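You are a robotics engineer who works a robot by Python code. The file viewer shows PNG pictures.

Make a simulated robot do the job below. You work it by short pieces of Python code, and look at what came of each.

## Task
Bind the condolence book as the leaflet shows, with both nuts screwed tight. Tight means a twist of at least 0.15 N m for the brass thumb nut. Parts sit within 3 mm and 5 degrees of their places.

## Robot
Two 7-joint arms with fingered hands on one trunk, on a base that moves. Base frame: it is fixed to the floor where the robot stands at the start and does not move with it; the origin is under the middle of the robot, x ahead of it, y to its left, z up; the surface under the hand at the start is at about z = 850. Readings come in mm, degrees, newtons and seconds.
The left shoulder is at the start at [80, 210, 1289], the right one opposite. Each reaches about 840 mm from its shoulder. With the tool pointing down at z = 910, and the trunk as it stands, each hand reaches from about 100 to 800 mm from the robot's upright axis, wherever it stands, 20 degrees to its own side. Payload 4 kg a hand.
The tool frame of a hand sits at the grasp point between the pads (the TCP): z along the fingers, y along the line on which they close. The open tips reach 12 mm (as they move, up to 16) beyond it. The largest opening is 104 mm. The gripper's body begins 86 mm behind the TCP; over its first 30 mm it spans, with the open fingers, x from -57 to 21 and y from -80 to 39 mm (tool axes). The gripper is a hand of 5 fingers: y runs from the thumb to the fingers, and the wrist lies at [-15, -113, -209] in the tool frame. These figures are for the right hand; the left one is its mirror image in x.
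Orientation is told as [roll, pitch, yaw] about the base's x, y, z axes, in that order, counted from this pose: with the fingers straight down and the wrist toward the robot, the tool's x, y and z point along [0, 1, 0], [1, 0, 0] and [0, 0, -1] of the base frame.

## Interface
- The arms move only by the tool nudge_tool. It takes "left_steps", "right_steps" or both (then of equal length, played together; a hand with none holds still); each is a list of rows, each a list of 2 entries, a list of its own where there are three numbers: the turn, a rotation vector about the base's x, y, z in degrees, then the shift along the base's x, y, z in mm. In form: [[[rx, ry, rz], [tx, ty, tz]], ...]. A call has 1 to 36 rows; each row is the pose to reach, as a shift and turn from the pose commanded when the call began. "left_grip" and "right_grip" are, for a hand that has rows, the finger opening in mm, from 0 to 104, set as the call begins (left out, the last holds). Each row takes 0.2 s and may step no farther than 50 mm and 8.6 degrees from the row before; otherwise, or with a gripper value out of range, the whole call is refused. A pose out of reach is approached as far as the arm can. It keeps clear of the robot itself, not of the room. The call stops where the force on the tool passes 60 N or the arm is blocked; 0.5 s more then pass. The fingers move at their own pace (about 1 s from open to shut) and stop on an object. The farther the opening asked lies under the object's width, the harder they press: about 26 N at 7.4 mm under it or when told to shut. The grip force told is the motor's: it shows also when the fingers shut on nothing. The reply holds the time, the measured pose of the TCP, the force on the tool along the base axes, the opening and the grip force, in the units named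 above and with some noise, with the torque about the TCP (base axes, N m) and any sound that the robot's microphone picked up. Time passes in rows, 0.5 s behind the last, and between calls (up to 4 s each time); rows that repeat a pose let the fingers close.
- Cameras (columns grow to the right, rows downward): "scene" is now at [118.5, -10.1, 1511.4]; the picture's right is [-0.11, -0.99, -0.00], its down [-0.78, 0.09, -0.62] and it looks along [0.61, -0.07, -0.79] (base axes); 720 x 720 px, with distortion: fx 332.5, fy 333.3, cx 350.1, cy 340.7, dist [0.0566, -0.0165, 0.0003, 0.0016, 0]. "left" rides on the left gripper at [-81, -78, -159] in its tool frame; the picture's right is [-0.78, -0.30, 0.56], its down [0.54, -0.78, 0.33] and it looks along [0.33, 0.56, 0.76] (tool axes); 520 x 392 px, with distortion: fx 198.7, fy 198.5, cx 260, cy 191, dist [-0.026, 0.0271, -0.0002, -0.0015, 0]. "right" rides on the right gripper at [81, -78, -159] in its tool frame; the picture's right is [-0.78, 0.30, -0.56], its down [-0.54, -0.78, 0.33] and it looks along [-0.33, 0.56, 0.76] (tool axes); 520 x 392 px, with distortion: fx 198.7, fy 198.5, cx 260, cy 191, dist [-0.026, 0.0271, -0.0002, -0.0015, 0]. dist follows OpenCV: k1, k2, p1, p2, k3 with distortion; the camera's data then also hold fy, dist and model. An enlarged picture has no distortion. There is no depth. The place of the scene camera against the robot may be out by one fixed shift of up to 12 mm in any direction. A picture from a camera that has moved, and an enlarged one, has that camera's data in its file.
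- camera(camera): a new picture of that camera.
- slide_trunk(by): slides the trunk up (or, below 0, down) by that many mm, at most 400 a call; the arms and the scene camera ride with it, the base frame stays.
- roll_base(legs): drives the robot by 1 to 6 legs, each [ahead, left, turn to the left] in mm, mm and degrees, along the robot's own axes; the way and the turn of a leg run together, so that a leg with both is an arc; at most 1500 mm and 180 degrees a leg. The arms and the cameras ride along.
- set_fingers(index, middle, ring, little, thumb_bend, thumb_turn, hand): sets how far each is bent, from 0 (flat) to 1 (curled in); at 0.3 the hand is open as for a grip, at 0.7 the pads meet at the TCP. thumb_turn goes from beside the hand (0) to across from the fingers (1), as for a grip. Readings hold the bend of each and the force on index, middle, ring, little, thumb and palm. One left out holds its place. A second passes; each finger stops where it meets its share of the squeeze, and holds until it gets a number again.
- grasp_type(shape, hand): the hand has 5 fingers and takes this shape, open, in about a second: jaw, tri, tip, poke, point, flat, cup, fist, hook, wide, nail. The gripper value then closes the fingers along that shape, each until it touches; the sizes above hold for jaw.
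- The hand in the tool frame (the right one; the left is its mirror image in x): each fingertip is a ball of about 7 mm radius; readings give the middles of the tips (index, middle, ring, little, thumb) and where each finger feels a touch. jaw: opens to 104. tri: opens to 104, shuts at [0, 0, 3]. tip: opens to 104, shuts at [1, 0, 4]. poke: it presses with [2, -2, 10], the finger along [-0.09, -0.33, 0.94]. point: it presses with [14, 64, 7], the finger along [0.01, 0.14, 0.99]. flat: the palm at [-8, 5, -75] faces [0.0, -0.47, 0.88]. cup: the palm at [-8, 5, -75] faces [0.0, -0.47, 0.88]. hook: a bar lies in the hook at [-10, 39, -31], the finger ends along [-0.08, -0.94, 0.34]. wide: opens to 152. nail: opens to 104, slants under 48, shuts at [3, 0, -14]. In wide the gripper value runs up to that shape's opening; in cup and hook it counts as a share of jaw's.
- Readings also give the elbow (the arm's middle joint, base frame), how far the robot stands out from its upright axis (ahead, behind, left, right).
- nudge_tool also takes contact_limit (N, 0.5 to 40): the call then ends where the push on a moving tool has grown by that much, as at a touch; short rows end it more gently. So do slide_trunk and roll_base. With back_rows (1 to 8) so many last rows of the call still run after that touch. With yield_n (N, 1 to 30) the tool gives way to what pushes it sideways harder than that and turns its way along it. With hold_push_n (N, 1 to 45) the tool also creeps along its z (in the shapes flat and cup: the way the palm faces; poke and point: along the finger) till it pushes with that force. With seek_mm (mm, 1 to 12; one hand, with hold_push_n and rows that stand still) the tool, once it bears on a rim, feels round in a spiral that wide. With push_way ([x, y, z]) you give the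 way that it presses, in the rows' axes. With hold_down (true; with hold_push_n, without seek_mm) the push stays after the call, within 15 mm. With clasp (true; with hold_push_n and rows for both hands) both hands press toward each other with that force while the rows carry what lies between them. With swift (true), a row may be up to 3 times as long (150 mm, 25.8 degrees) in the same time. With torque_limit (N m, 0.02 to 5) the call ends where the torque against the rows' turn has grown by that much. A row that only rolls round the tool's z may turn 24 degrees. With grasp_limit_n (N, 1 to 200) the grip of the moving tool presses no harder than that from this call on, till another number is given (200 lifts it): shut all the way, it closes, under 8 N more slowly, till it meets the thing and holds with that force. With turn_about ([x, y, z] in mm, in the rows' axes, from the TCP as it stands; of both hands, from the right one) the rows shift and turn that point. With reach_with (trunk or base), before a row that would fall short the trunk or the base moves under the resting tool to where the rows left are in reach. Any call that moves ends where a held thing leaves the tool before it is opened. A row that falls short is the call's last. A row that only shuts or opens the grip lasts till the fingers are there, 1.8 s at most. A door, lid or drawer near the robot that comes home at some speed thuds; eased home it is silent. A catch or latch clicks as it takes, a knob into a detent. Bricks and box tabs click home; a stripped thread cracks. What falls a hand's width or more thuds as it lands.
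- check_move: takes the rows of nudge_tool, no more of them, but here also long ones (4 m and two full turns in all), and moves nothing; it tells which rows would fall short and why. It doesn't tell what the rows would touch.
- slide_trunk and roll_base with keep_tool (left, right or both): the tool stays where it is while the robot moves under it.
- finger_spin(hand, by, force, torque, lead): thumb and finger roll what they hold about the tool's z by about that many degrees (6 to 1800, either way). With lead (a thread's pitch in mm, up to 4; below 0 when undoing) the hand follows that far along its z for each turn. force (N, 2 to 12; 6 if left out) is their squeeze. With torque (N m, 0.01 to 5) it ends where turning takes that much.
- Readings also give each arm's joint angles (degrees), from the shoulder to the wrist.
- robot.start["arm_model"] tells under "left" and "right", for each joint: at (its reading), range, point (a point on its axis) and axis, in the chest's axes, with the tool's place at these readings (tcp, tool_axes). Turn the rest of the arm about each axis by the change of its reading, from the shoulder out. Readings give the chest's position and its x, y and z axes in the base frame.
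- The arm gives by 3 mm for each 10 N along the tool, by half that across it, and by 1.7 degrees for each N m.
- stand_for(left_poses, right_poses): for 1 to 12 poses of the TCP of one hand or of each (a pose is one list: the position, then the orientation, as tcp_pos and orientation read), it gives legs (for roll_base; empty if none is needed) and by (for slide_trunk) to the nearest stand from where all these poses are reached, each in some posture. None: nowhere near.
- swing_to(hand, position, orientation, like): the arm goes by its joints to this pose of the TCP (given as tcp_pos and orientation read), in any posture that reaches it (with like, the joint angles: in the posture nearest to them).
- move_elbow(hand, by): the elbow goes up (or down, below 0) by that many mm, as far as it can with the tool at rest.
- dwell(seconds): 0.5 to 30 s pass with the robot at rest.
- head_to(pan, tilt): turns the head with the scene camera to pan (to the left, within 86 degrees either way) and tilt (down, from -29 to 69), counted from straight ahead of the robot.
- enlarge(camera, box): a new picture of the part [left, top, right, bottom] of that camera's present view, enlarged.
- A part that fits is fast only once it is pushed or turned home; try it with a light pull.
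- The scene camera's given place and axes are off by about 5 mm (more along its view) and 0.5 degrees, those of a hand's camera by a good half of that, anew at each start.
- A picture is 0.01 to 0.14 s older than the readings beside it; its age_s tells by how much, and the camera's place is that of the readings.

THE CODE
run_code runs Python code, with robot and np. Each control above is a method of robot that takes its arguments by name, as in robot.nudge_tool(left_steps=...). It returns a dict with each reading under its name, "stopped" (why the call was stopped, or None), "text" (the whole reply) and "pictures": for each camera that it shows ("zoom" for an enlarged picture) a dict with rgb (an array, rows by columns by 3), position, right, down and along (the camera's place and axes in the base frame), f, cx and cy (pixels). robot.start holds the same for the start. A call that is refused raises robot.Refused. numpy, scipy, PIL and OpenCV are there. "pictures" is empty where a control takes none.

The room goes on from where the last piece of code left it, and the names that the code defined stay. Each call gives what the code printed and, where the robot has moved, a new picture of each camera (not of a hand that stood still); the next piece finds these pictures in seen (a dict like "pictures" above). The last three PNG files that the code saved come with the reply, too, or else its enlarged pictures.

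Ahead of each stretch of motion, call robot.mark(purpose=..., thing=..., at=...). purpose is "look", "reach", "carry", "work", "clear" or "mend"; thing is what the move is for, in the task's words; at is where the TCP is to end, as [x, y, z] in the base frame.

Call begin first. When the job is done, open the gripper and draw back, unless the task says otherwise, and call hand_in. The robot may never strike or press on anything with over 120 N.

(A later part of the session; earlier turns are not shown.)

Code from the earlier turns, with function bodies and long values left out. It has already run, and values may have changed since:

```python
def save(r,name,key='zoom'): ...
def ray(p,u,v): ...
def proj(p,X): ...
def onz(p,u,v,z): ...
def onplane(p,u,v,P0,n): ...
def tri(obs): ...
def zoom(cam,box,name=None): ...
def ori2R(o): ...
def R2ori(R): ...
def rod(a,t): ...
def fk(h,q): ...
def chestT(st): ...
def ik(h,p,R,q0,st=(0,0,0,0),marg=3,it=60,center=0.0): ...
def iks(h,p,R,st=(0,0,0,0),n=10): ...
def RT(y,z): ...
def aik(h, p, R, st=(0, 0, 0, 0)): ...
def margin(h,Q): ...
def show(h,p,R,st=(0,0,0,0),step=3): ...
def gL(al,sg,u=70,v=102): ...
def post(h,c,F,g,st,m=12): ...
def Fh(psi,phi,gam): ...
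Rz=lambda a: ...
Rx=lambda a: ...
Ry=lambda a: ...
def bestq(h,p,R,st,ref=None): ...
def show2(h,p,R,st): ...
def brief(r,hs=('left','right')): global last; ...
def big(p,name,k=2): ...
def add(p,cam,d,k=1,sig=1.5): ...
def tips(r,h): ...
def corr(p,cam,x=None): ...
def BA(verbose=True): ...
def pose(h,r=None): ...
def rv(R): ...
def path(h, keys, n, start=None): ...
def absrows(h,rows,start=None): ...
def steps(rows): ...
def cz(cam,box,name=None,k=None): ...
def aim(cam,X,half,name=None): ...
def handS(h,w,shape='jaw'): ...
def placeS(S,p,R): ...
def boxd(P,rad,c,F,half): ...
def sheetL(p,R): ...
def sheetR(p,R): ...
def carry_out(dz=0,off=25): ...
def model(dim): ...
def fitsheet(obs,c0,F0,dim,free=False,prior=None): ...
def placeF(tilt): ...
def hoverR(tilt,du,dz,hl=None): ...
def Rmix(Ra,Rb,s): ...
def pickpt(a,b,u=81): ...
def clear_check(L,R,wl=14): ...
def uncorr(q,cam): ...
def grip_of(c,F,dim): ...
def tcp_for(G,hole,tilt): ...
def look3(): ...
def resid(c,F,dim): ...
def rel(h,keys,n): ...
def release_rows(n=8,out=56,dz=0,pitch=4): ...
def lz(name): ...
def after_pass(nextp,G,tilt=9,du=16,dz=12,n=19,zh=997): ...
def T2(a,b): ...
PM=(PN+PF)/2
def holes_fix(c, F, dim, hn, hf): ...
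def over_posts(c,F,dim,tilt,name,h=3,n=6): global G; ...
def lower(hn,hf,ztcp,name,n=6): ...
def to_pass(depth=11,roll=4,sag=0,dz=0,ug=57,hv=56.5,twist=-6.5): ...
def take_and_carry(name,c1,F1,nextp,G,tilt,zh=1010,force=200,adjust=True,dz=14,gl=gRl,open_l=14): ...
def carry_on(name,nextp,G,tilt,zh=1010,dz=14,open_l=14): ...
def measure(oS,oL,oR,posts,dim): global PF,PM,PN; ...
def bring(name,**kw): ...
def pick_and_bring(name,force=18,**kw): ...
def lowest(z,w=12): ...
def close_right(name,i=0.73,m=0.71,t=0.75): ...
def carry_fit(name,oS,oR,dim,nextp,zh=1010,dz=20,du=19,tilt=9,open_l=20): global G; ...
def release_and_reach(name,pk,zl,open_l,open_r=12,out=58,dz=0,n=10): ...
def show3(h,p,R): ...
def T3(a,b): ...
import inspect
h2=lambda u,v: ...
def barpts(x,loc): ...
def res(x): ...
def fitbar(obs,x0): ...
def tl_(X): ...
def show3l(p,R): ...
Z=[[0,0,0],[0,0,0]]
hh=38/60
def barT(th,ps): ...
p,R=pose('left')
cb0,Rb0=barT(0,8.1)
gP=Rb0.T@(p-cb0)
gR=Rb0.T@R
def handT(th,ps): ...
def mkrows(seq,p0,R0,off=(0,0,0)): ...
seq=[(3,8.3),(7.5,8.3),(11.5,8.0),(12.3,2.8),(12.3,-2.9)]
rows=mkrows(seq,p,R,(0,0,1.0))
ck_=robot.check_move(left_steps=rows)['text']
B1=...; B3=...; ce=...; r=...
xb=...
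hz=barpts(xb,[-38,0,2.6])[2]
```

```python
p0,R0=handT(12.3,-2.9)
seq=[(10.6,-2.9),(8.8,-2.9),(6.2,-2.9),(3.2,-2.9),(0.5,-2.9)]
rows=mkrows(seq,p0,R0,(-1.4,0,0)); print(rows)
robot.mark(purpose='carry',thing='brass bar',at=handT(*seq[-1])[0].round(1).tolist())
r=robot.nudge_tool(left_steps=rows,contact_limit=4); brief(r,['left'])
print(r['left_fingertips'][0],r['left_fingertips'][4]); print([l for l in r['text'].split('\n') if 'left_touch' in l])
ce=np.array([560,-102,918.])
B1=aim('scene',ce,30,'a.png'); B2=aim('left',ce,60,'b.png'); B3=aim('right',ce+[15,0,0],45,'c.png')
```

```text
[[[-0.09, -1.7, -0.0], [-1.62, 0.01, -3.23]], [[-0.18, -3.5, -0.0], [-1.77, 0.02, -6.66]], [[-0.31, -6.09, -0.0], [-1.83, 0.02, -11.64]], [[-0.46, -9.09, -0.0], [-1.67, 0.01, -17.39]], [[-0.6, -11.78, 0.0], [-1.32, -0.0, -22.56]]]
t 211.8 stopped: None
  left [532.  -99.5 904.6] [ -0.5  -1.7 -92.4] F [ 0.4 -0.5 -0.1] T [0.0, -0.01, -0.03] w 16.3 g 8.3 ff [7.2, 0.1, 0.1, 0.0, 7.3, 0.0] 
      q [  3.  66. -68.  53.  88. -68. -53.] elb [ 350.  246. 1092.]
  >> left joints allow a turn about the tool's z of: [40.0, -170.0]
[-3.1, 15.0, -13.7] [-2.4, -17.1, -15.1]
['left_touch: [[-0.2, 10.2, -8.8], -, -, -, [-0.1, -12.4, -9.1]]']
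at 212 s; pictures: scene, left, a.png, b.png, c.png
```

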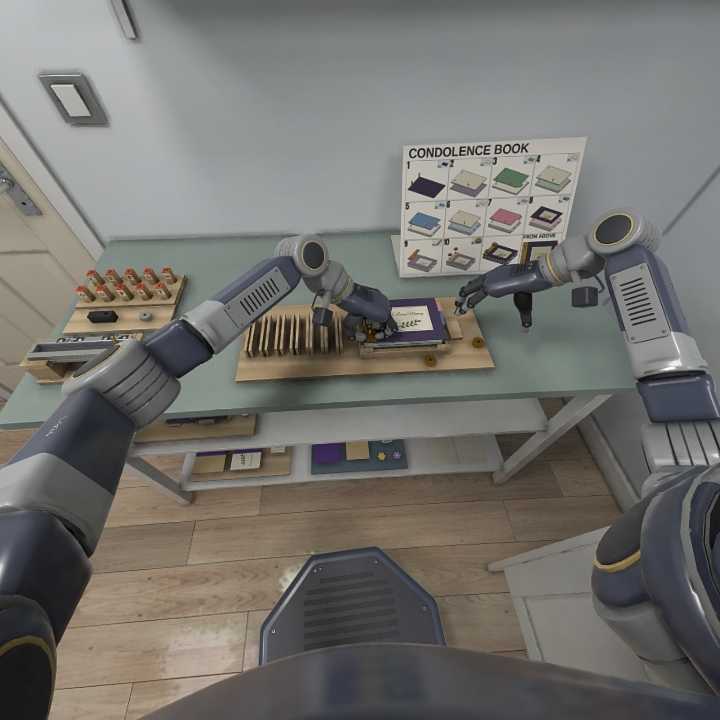

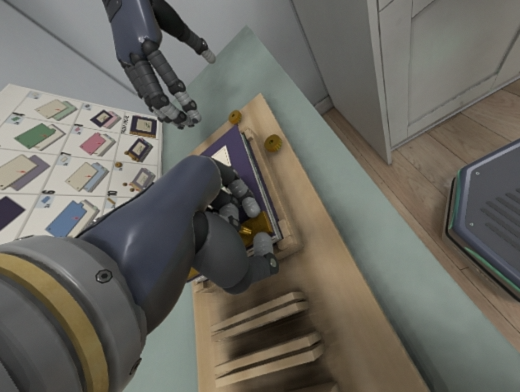

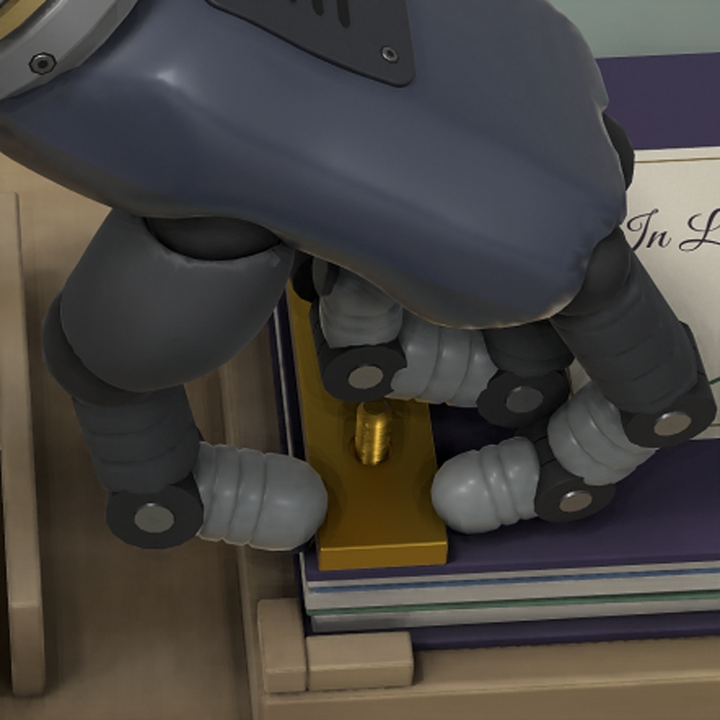

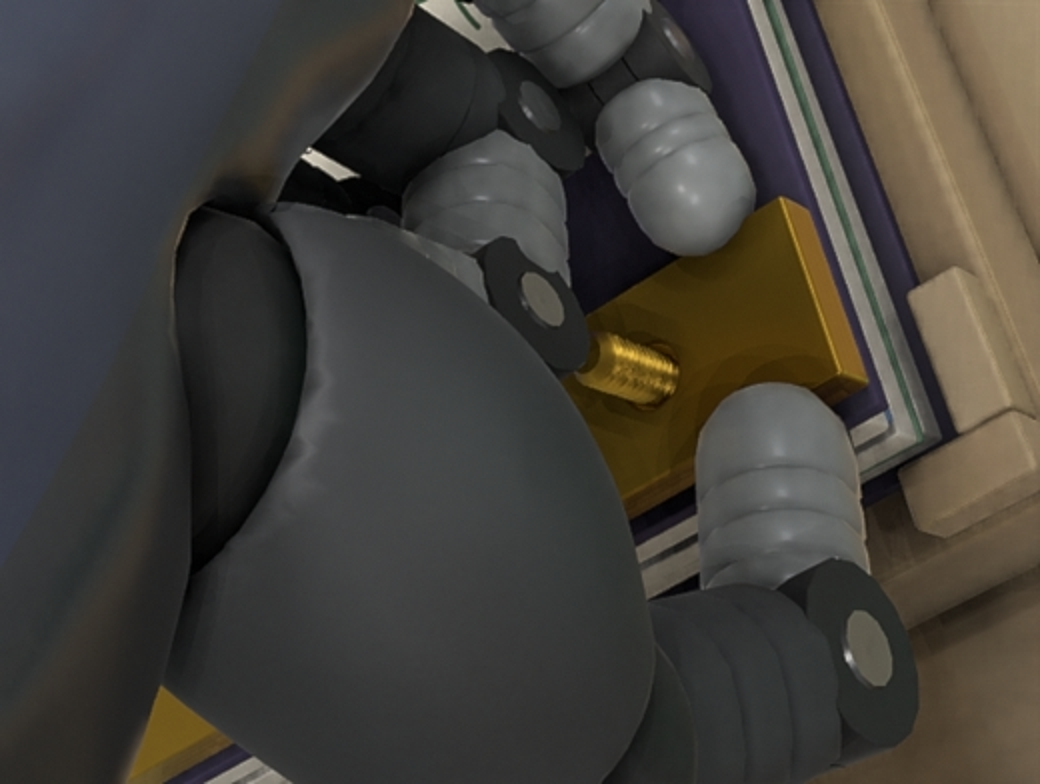

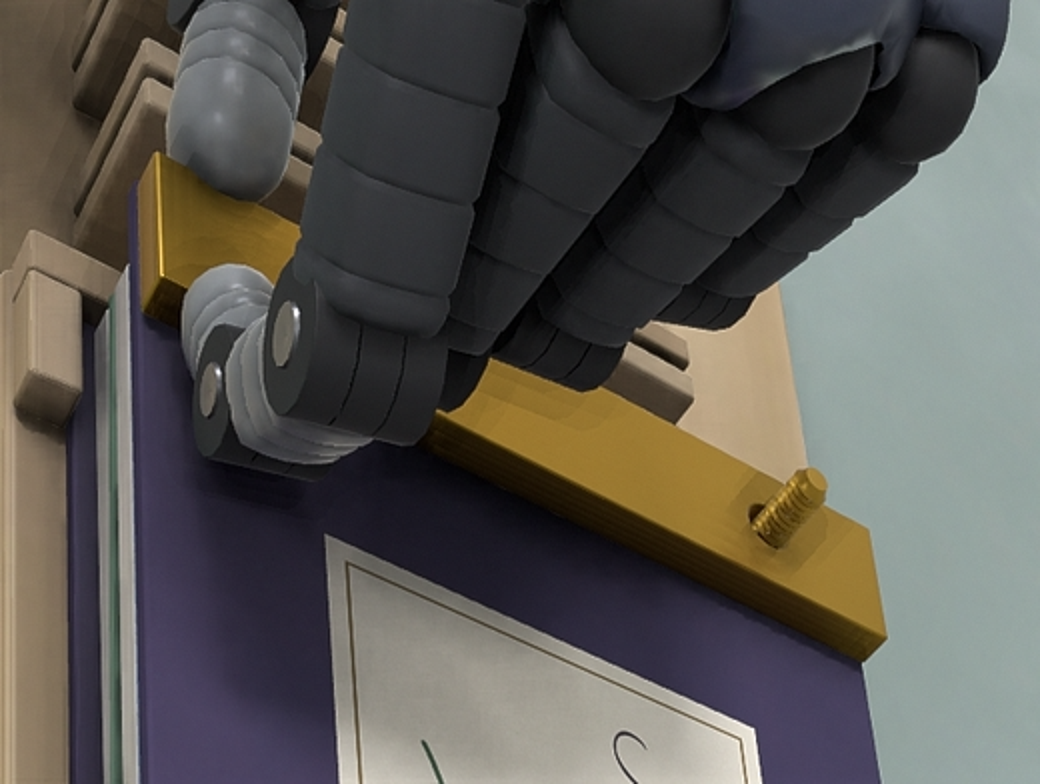

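```python
p,R=pose('left'); pV=np.array([585.,62,1000]); RV=ori2R([0,0,-93])
rows=path('left',[(1,p+[0,0,-0.3],R),(2,p+[0,0,3],R),(4,p+[2,6,42],RV),(11,pV,RV)],11)
print(robot.check_move(left_steps=rows)['text'])
robot.mark(purpose='clear',thing='brass bar',at=pV.tolist())
r=robot.nudge_tool(left_steps=rows,left_grip=34); brief(r,['left'])
robot.mark(purpose='reach',thing='thumb nut',at=[523.5,-337,877])
r=robot.grasp_type(shape='tip',hand='right'); brief(r,['right']); print(r['right_fingertips'])
n2=np.array([523.6,-337.4,876.5])
B1=aim('scene',PM+[0,-30,-10],40,'a.png'); B2=aim('left',PM+[0,0,-10],45,'b.png'); A=aim('right',n2,50,'c.png')
```

```text
every row is in reach
left fingertips at the last pose, as now bent (base frame): [[581.0, 48.0, 1013.0], [594.0, 65.0, 1058.0], [610.0, 66.0, 1065.0], [622.0, 67.0, 1070.0], [583.0, 80.0, 1015.0]]
t 215.3 stopped: None
  left [ 586.6   63.4 1001.3] [ -0.1   0.  -92.9] F [ 0.4  0.1 -0.1] T [0.04, 0.02, 0.01] w 34.3 g 0.0 ff [0.0, 0.0, 0.0, 0.1, 0.0, 0.1] 
      q [ 18.  76. -61.  51.  94. -87. -64.] elb [ 348.  321. 1138.]
  >> left joints allow a turn about the tool's z of: [40.0, -200.0]
t 216.2 stopped: None
  right [ 523.8 -338.2  945.1] [-0.1  0.1 59.7] F [-0.1 -1.2  0.4] T [0.03, 0.0, 0.0] w 91.8 g 0.1 ff [0.0, 0.0, 0.1, 0.0, 0.0, 0.1] 
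      q [ 58.  58. -52.  72.  78. -91. -60.] elb [ 197. -425. 1045.]
[[0.8, 59.2, 2.3], [-9.4, -3.9, -43.8], [-25.3, -7.1, -51.9], [-36.4, -9.4, -55.3], [0.7, -59.7, 1.0]]
at 217 s; pictures: scene, right, left, a.png, b.png, c.png
```

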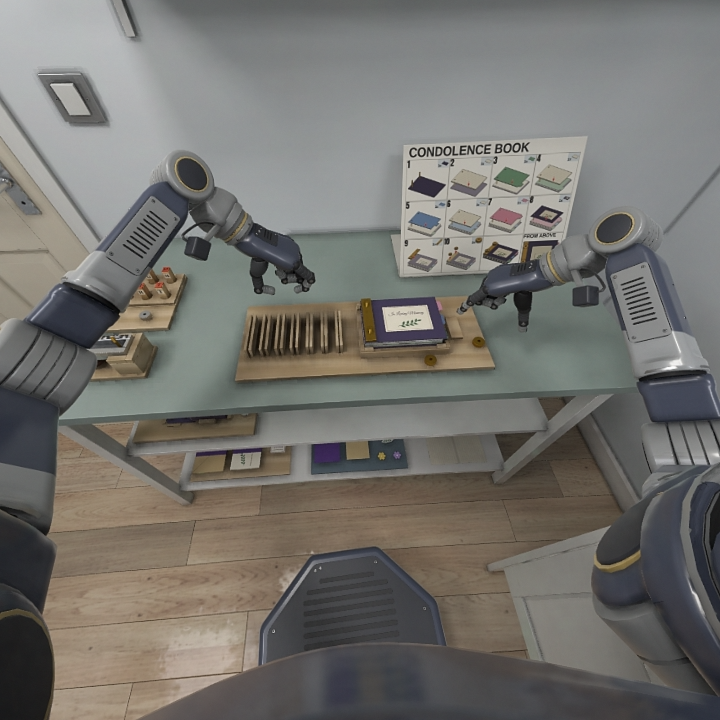

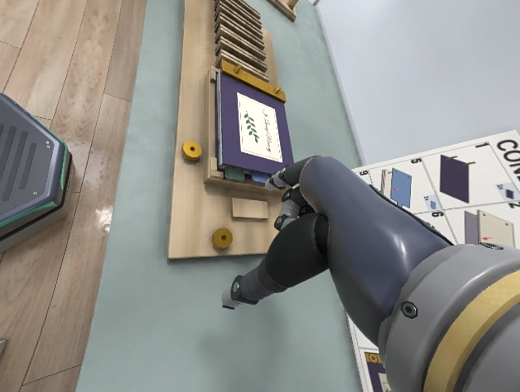

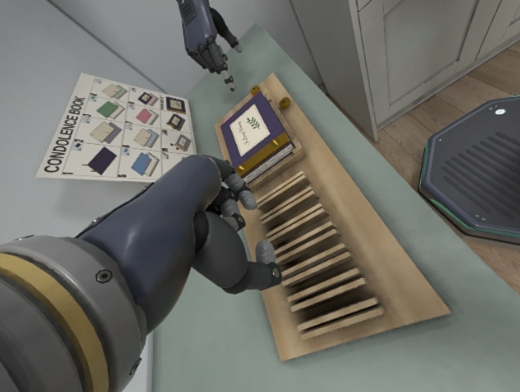

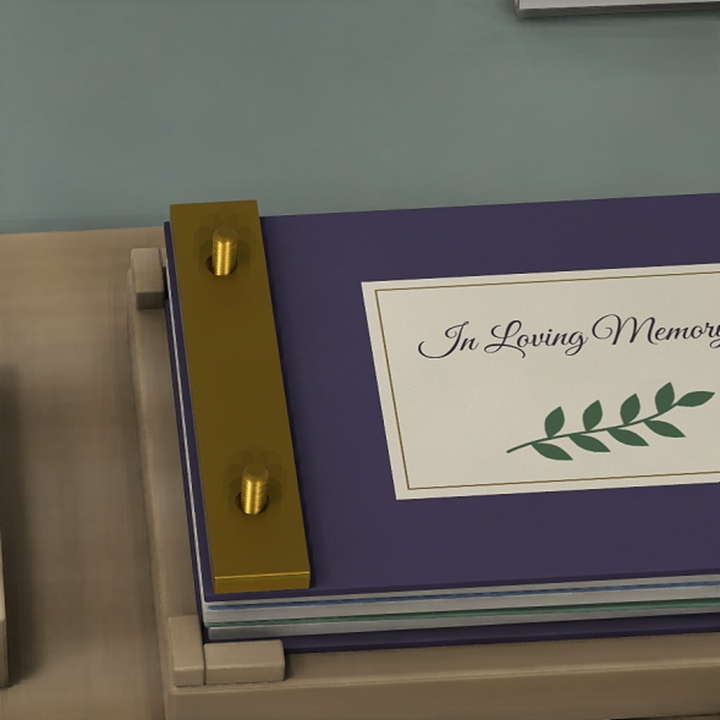

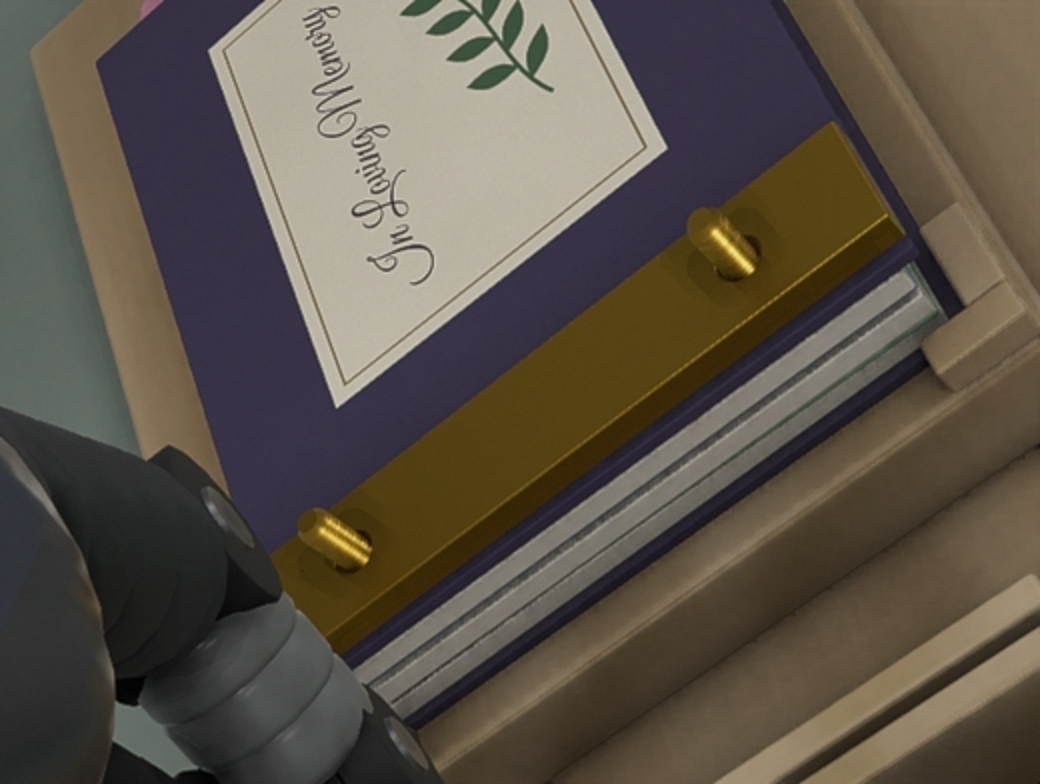

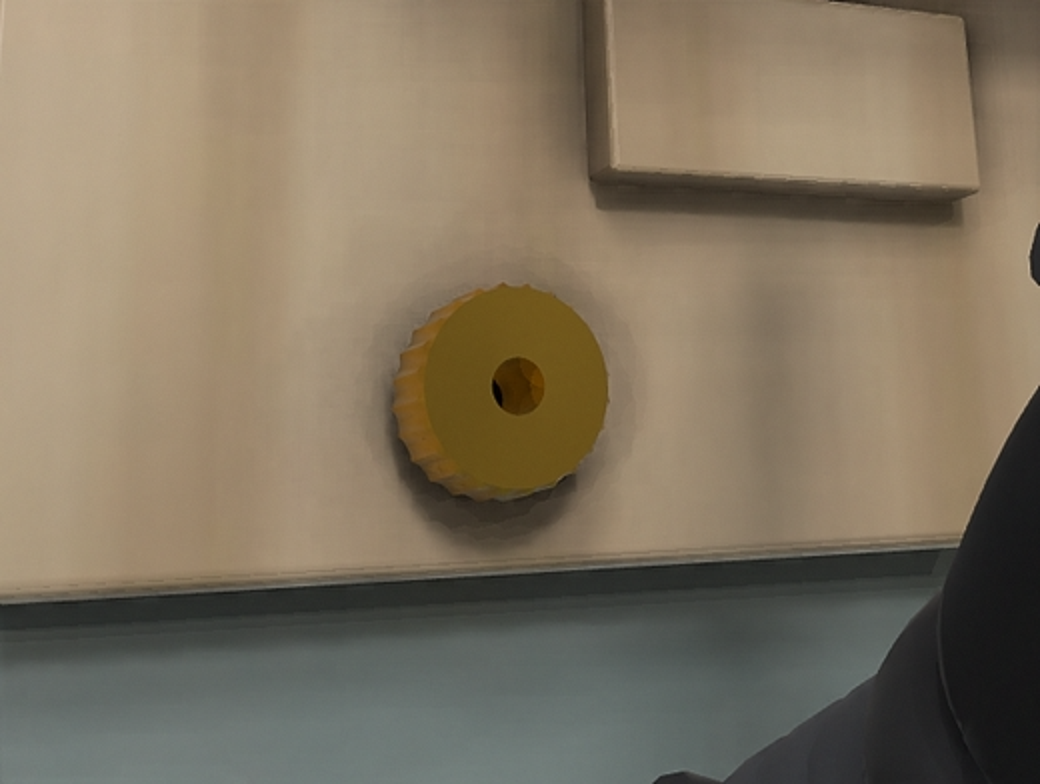

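```python
PN2,e=T2((255,471),(703,218)); PF2,e2=T2((225,232),(312,519)); print('posts',PN2,e,PF2,e2)
B=aim('scene',n2,25,'b.png')
nA=onz(A,*h2(518,386),876.5); print('nut2 by right cam',nA, 'dia',np.linalg.norm(onz(A,*h2(518,285),876.5)-onz(A,*h2(518,489),876.5)),'hole',np.linalg.norm(onz(A,*h2(518,357),876.5)-onz(A,*h2(518,415),876.5)))
p,R=pose('right'); RN2=ori2R([0,0,60])
pD=np.array([523.4,-336.8,0])-RN2@np.array([0.5,0,0]); pD[2]=880.5
rows=path('right',[(3,pD+[0,0,42],RN2),(7,pD,RN2)],7)
r=robot.nudge_tool(right_steps=rows,right_grip=35); brief(r,['right'])
print(r['right_fingertips'][0],r['right_fingertips'][4],tips(r,'right')[[0,4]])
A=aim('right',n2,45,'a.png'); B=aim('scene',n2,25,'b.png')
```

```text
posts [ 544.  -100.   926.6] [0.3, 0.3] [ 620.4 -104.   926.3] [0.0, 0.0]
nut2 by right cam [ 523.1 -336.2  876.5] dia 23.66366264516448 hole 6.728302608495397
t 221.7 stopped: None
  right [ 523.2 -336.8  880. ] [ 0.1  0.1 60.2] F [0.  0.9 0.8] T [0.03, 0.01, 0.0] w 34.0 g 0.0 ff [0.0, 0.1, 0.0, 0.0, 0.0, 0.0] 
      q [ 58.  51. -54.  68.  74. -86. -67.] elb [ 187. -410. 1019.]
  >> right joints allow a turn about the tool's z of: [150.0, -110.0]
[-0.5, 24.4, 3.7] [-0.7, -26.0, 2.7] [[ 543.4 -350.7  877. ]
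 [ 500.4 -324.3  877. ]]
at 222 s; pictures: scene, right, a.png, b.png
```

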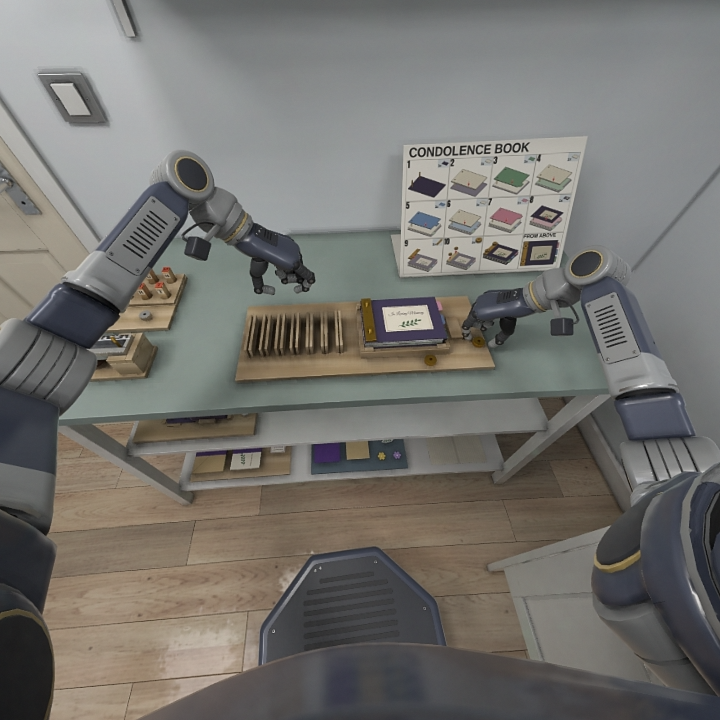

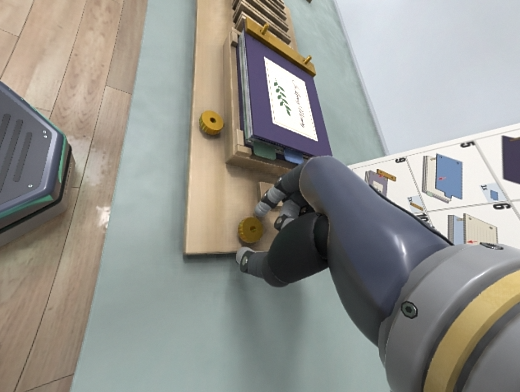

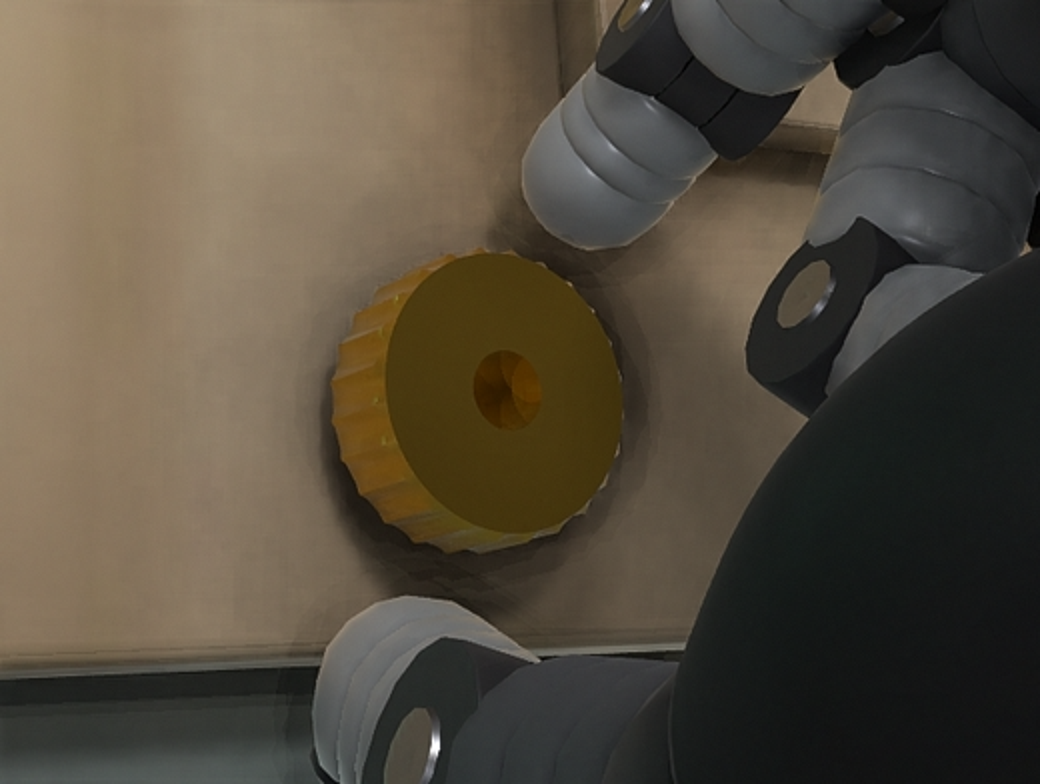

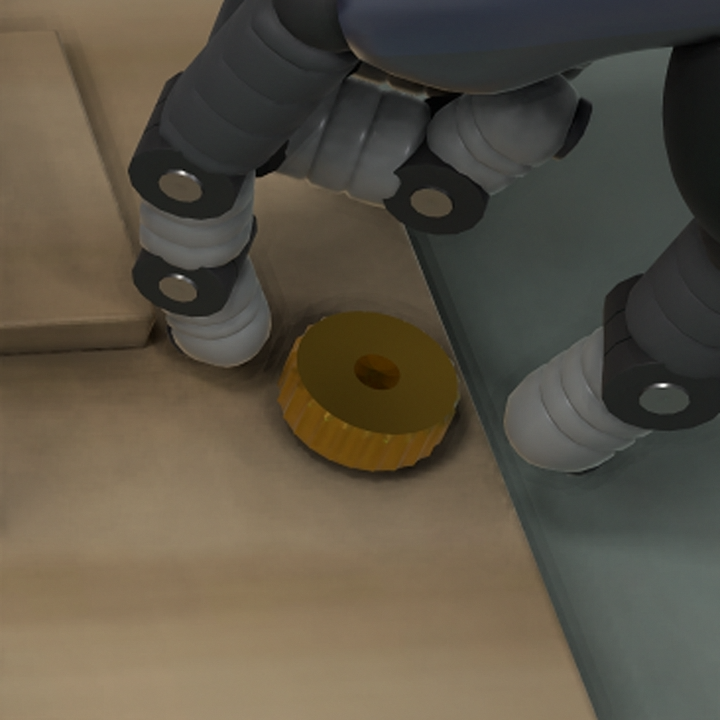

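```python
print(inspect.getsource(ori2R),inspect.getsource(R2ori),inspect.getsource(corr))
R0=np.array([[0,1,0],[1,0,0],[0,0,-1.]])
p,R=pose('right'); print(R.round(2)); T=tips(last,'right')[[0,4]]; print(T)
nt,e=tri([(B,377,372),(A,*h2(508,390))]); print('nut top',nt,e,tl_(nt))
ix,e=tri([(B,222,322),(A,*h2(593,178))]); print('idx',ix,e,tl_(ix))
th,e=tri([(B,560,420),(A,*h2(410,700))]); print('th',th,e,tl_(th))
print('proj tips right',(proj(A,T)*2).round(),'scene',proj(B,T).round())
for z in (875,876.5,878): print(z,tl_(onz(A,*h2(508,390),z)),np.linalg.norm(onz(A,*h2(492,253),z)-onz(A,*h2(522,533),z)).round(1),np.linalg.norm(onz(B,297,365,z)-onz(B,458,380,z)).round(1))
for z in (864,865,866,867): print(z,(proj(A,nt+[-11.5,-2,z-nt[2]])*2).round(),proj(B,nt+[-11.3,4,z-nt[2]]).round())
```

```text
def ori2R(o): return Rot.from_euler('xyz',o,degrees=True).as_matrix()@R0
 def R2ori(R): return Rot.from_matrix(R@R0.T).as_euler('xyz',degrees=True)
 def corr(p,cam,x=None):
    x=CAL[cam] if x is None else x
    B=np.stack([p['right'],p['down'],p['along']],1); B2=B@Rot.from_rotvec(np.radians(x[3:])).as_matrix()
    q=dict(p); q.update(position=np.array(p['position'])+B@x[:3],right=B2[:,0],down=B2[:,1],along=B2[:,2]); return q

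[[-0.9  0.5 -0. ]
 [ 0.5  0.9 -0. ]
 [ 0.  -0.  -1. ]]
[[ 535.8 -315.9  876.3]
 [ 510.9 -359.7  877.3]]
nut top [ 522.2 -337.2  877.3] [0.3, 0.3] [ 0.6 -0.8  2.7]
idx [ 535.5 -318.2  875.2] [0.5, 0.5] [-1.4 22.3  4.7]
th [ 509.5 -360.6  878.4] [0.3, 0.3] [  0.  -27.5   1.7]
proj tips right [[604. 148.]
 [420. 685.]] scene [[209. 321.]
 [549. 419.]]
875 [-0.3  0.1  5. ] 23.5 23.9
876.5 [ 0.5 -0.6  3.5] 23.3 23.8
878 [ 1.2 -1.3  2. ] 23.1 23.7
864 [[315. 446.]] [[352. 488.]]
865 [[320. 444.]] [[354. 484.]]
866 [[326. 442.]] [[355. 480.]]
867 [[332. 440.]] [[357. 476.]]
at 222 s; pictures: none, as the robot has not moved
```

```python
robot.mark(purpose='reach',thing='thumb nut',at=[522.5,-336.4,876.6])
r=robot.nudge_tool(right_steps=[[[0,0,0],[-0.7,0.4,-3.3]]]); brief(r,['right'])
r=robot.nudge_tool(right_steps=[Z],right_grip=0,grasp_limit_n=8); brief(r,['right'])
print(r['right_fingertips'][0],r['right_fingertips'][4],tips(r,'right')[[0,4]]); print([l for l in r['text'].split('\n') if 'right_touch' in l])
A=aim('right',n2,45,'a.png'); B=aim('scene',n2,25,'b.png')
```

```text
t 222.3 stopped: None
  right [ 522.1 -336.8  876.6] [ 0.1  0.  60.2] F [ 0.  -0.1  0.2] T [0.0, -0.02, 0.02] w 34.7 g 0.0 ff [0.0, 0.0, 0.1, 0.1, 0.0, 0.0] 
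      q [ 58.  51. -55.  67.  74. -85. -67.] elb [ 183. -413. 1018.]
  >> right joints allow a turn about the tool's z of: [250.0, -110.0]
t 223.8 stopped: None
  right [ 522.2 -336.8  876.8] [ 0.1  0.  60.2] F [-0.2  0.9 -0.1] T [-0.01, 0.02, 0.03] w 18.6 g 7.8 ff [7.2, 0.0, 0.0, 0.1, 7.3, 0.0] 
      q [ 58.  51. -55.  67.  74. -86. -67.] elb [ 184. -408. 1022.]
  >> right joints allow a turn about the tool's z of: [250.0, -110.0]
[-0.6, 16.3, 3.7] [-0.2, -17.8, 3.0] [[ 530.8 -323.   873.1]
 [ 513.5 -352.3  873.8]]
['right_touch: [[0.2, 11.4, 4.2], -, -, -, [1.5, -12.4, 3.8]]']
at 224 s; pictures: scene, right, a.png, b.png
```

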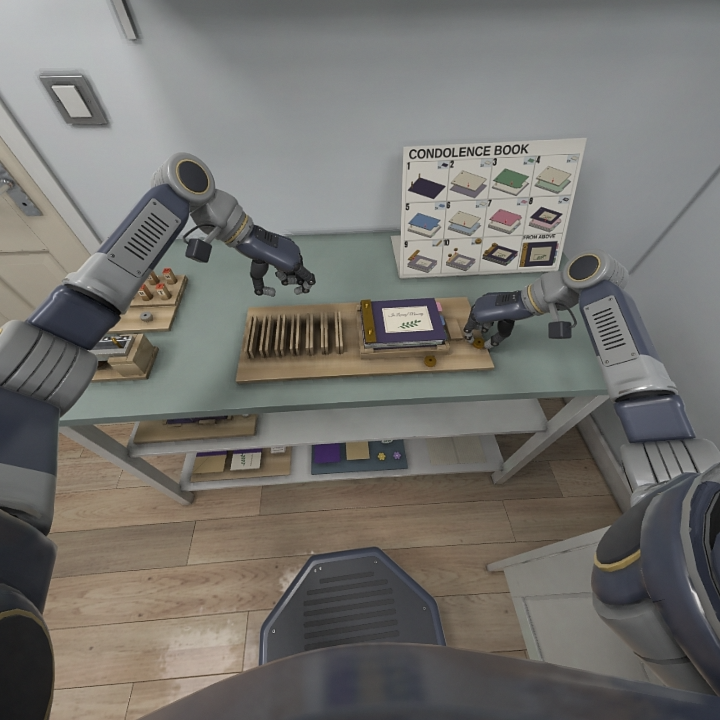

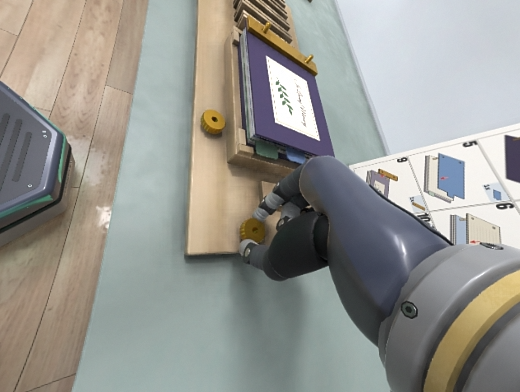

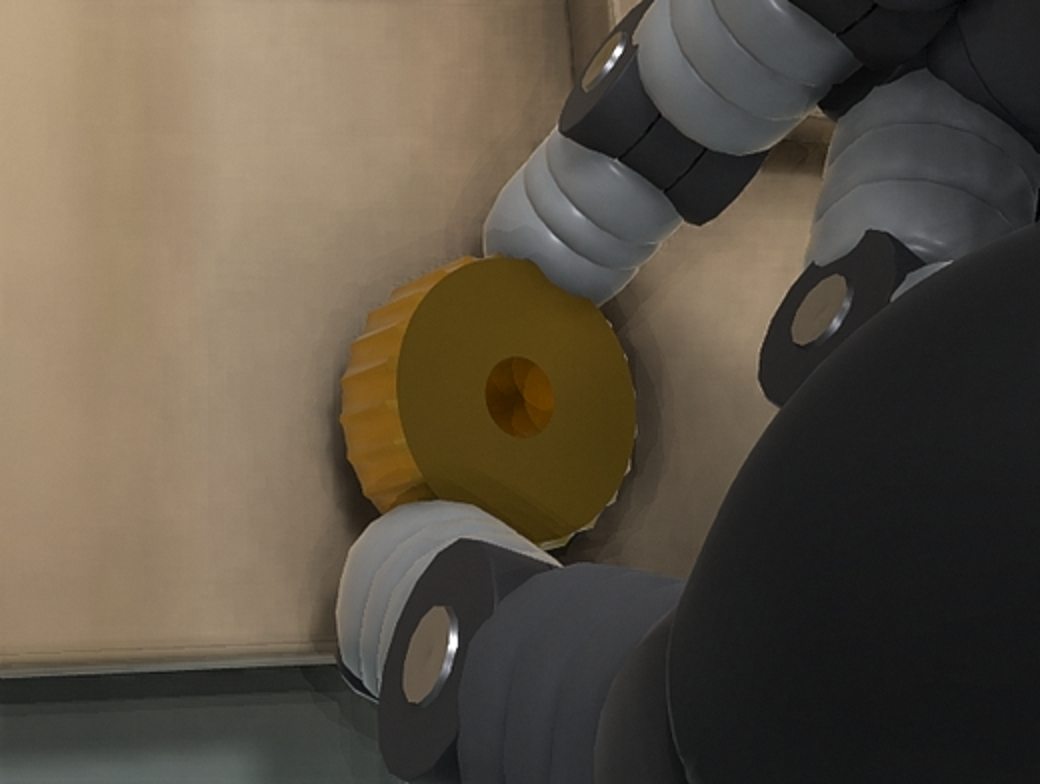

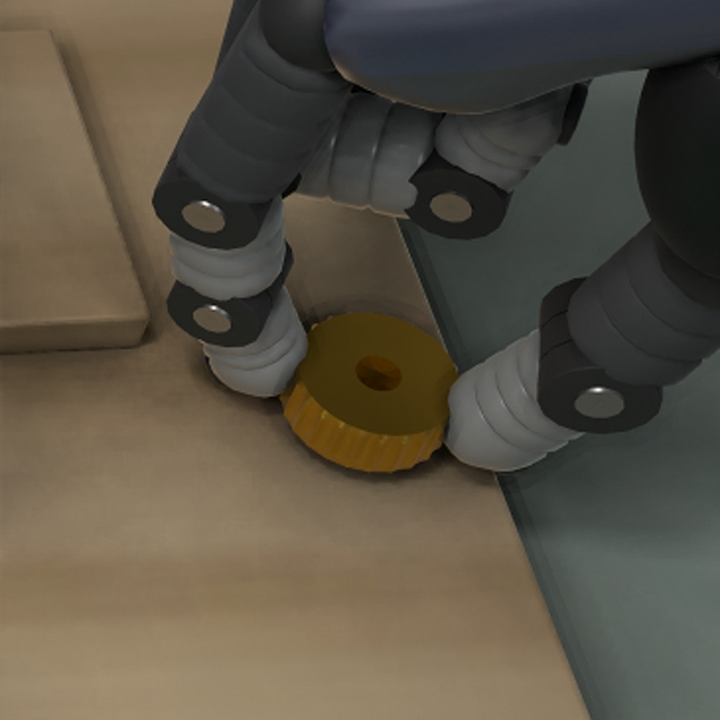

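```python
p,R=pose('right'); nt,e=tri([(B,379,373),(A,*h2(520,397))]); gN=R.T@(nt-p); print(gN,e)
RF=ori2R([0,0,55]); pF=np.array([620.3,-104.0,0])-RF@[gN[0],gN[1],0]; pF[2]=943.0
rows=path('right',[(2,p+[0,0,12],R),(5,p+[8,18,60],R),(10,np.array([590,-180,952.]),RF),(15,pF,RF)],15)
print(robot.check_move(right_steps=rows)['text'])
robot.mark(purpose='carry',thing='thumb nut',at=pF.round(1).tolist())
r=robot.nudge_tool(right_steps=rows); brief(r,['right'])
print(r['right_fingertips'][0],r['right_fingertips'][4]); print([l for l in r['text'].split('\n') if 'right_touch' in l])
cF=np.array([620.3,-104,932.])
B1=aim('scene',cF,20,'a.png'); B2=aim('left',cF,30,'b.png'); B3=aim('right',cF,45,'c.png')
```

```text
[ 0.4 -1.4 -1.8] [0.0, 0.0]
every row is in reach
right fingertips at the last pose, as now bent (base frame): [[631.0, -89.0, 939.0], [628.0, -110.0, 996.0], [638.0, -122.0, 1004.0], [647.0, -130.0, 1010.0], [612.0, -117.0, 940.0]]
t 227.2 stopped: None
  right [ 621.7 -101.7  942.6] [-0.3  0.2 55.1] F [ 0.5 -1.1 -0.2] T [-0.01, 0.02, -0.04] w 18.2 g 7.9 ff [7.4, 0.0, 0.0, 0.0, 7.4, 0.1] 
      q [ 24.  62. -54.  64.  66. -73. -32.] elb [ 306. -331. 1065.]
  >> right joints allow a turn about the tool's z of: [150.0, -50.0]
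[0.2, 17.1, 4.7] [-0.2, -17.8, 3.0]
['right_touch: [[-1.2, 12.2, 3.8], -, -, -, [1.5, -11.7, 3.1]]']
at 227 s; pictures: scene, right, a.png, b.png, c.png
```

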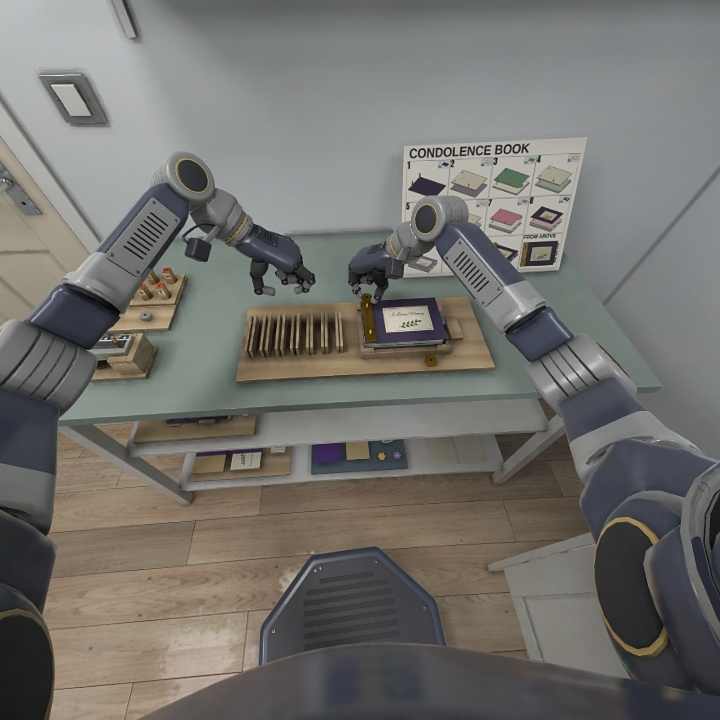

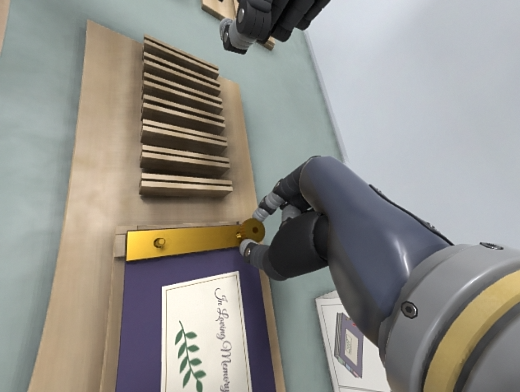

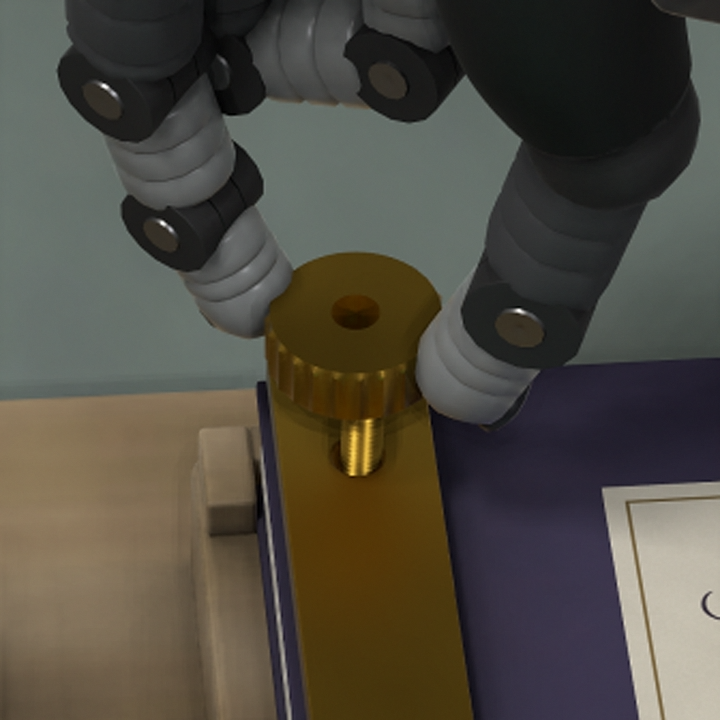

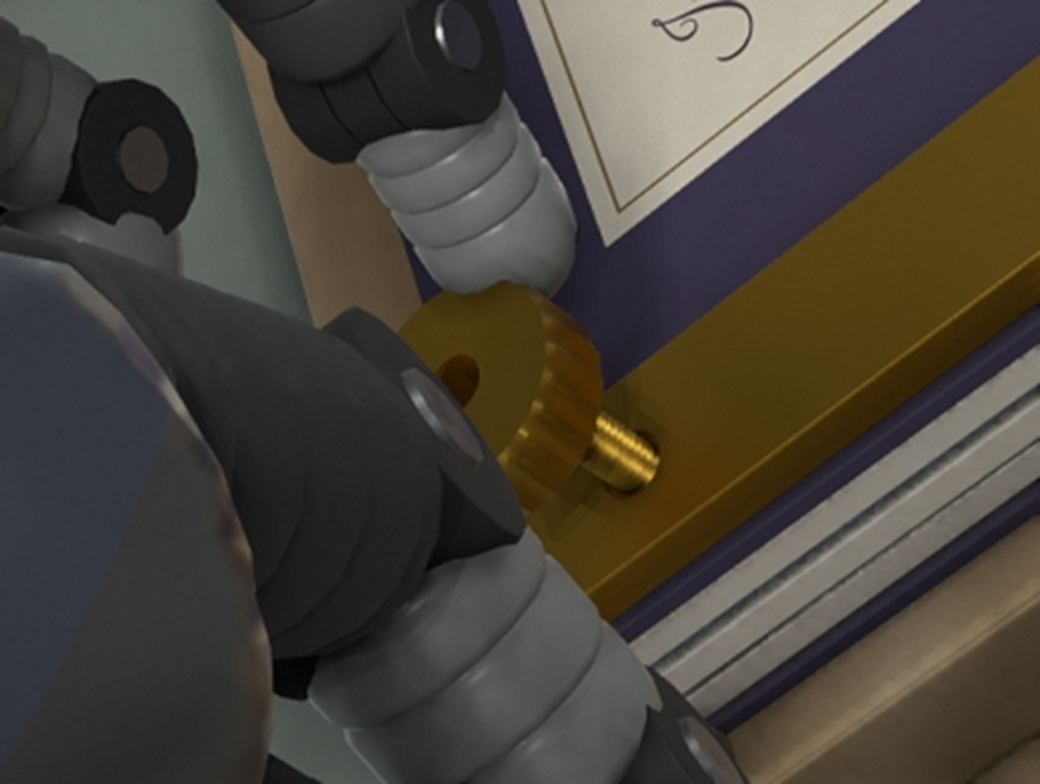

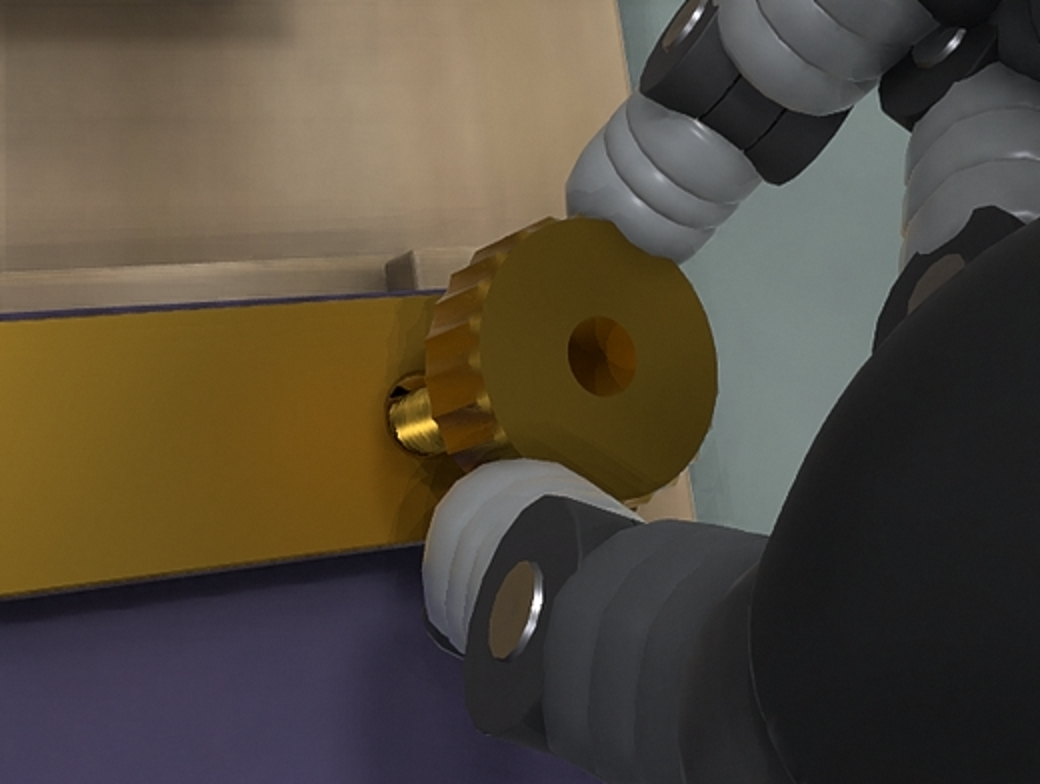

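```python
a,e=T2((356,312),(454,384)); b,e2=tri([(B1,356,312),(B3,*h2(602,356))]); print('nut top',a,e,b,e2)
pb,e=T2((361,461),(641,468)); pb2,e2=tri([(B1,361,461),(B3,*h2(422,421))]); print('post base',pb,e,pb2,e2)
p,R=pose('right'); print('tool',tl_(a),tl_(b))
for z in (943,):
    print('post axis at nut top',proj(B1,[620.4,-104,a[2]]).round(),(proj(B2,[620.4,-104,a[2]])*2).round(),(proj(B3,[620.4,-104,a[2]])*2).round())
# tilt from the top face outline in the scene view
E=np.array([onz(B1,u,v,a[2]) for u,v in [(266,318),(441,307),(353,252),(358,373)]]); print(E.round(1),np.linalg.norm(E[0]-E[1]),np.linalg.norm(E[2]-E[3]))
E=np.array([onz(B3,*h2(u,v),b[2]) for u,v in [(481,350),(718,367),(585,217),(620,503)]]); print(np.linalg.norm(E[0]-E[1]),np.linalg.norm(E[2]-E[3]))
```

```text
nut top [ 623.9 -103.1  940.6] [0.3, 0.3] [ 622.6 -102.7  941.5] [0.0, 0.0]
post base [ 620.2 -104.2  914.3] [0.0, 0.0] [ 619.8 -103.9  915.1] [0.3, 0.3]
tool [-2.6  0.1  2. ] [-1.3 -0.4  1.1]
post axis at nut top [[367. 327.]] [[479. 356.]] [[576. 376.]]
[[ 623.7  -90.4  940.6]
 [ 623.1 -114.7  940.6]
 [ 635.3 -104.2  940.6]
 [ 611.8 -101.5  940.6]] 24.32637043782761 23.67608453804775
23.333458675484067 23.559708000640605
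at 227 s; pictures: none, as the robot has not moved
```

```python
dxy=[-3.1,-1.15]
rows=[[[0,0,0],dxy+[-0.5]]]+[[[0,0,0],dxy+[-z]] for z in (2.5,4.5,6.5,8.5,10.5,12.5)]
robot.mark(purpose='carry',thing='thumb nut',at=[618.6,-102.9,935])
r=robot.nudge_tool(right_steps=rows,contact_limit=2.5); brief(r,['right'])
print(r['right_fingertips'][0],r['right_fingertips'][4]); print([l for l in r['text'].split('\n') if 'right_touch' in l])
B1=aim('scene',cF,20,'a.png'); B2=aim('left',cF,30,'b.png'); B3=aim('right',cF,45,'c.png')
```

```text
t 229.3 stopped: stopped in row 7 (right hand): the force on the tool changed by as much as was asked; the commanded pose now lies on the row's line, as far along as the tool got
  right [ 618.3 -104.3  934.5] [-0.3  0.1 55.1] F [-0.6  1.   2.4] T [-0.04, 0.0, 0.0] w 17.9 g 7.7 ff [7.6, 0.0, 0.0, 0.1, 7.7, 0.0] 
      q [ 26.  61. -56.  64.  66. -71. -32.] elb [ 306. -336. 1063.]
  >> right joints allow a turn about the tool's z of: [160.0, -50.0]
  >> stopped in row 7 (right hand): the force on the tool changed by as much as was asked; the commanded pose now lies on the row's line, as far along as the tool got
[0.2, 17.1, 4.7] [-0.2, -17.8, 3.0]
['right_touch: [[-0.4, 11.8, 3.7], -, -, -, [0.8, -12.0, 3.7]]']
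at 229 s; pictures: scene, right, a.png, b.png, c.png
```

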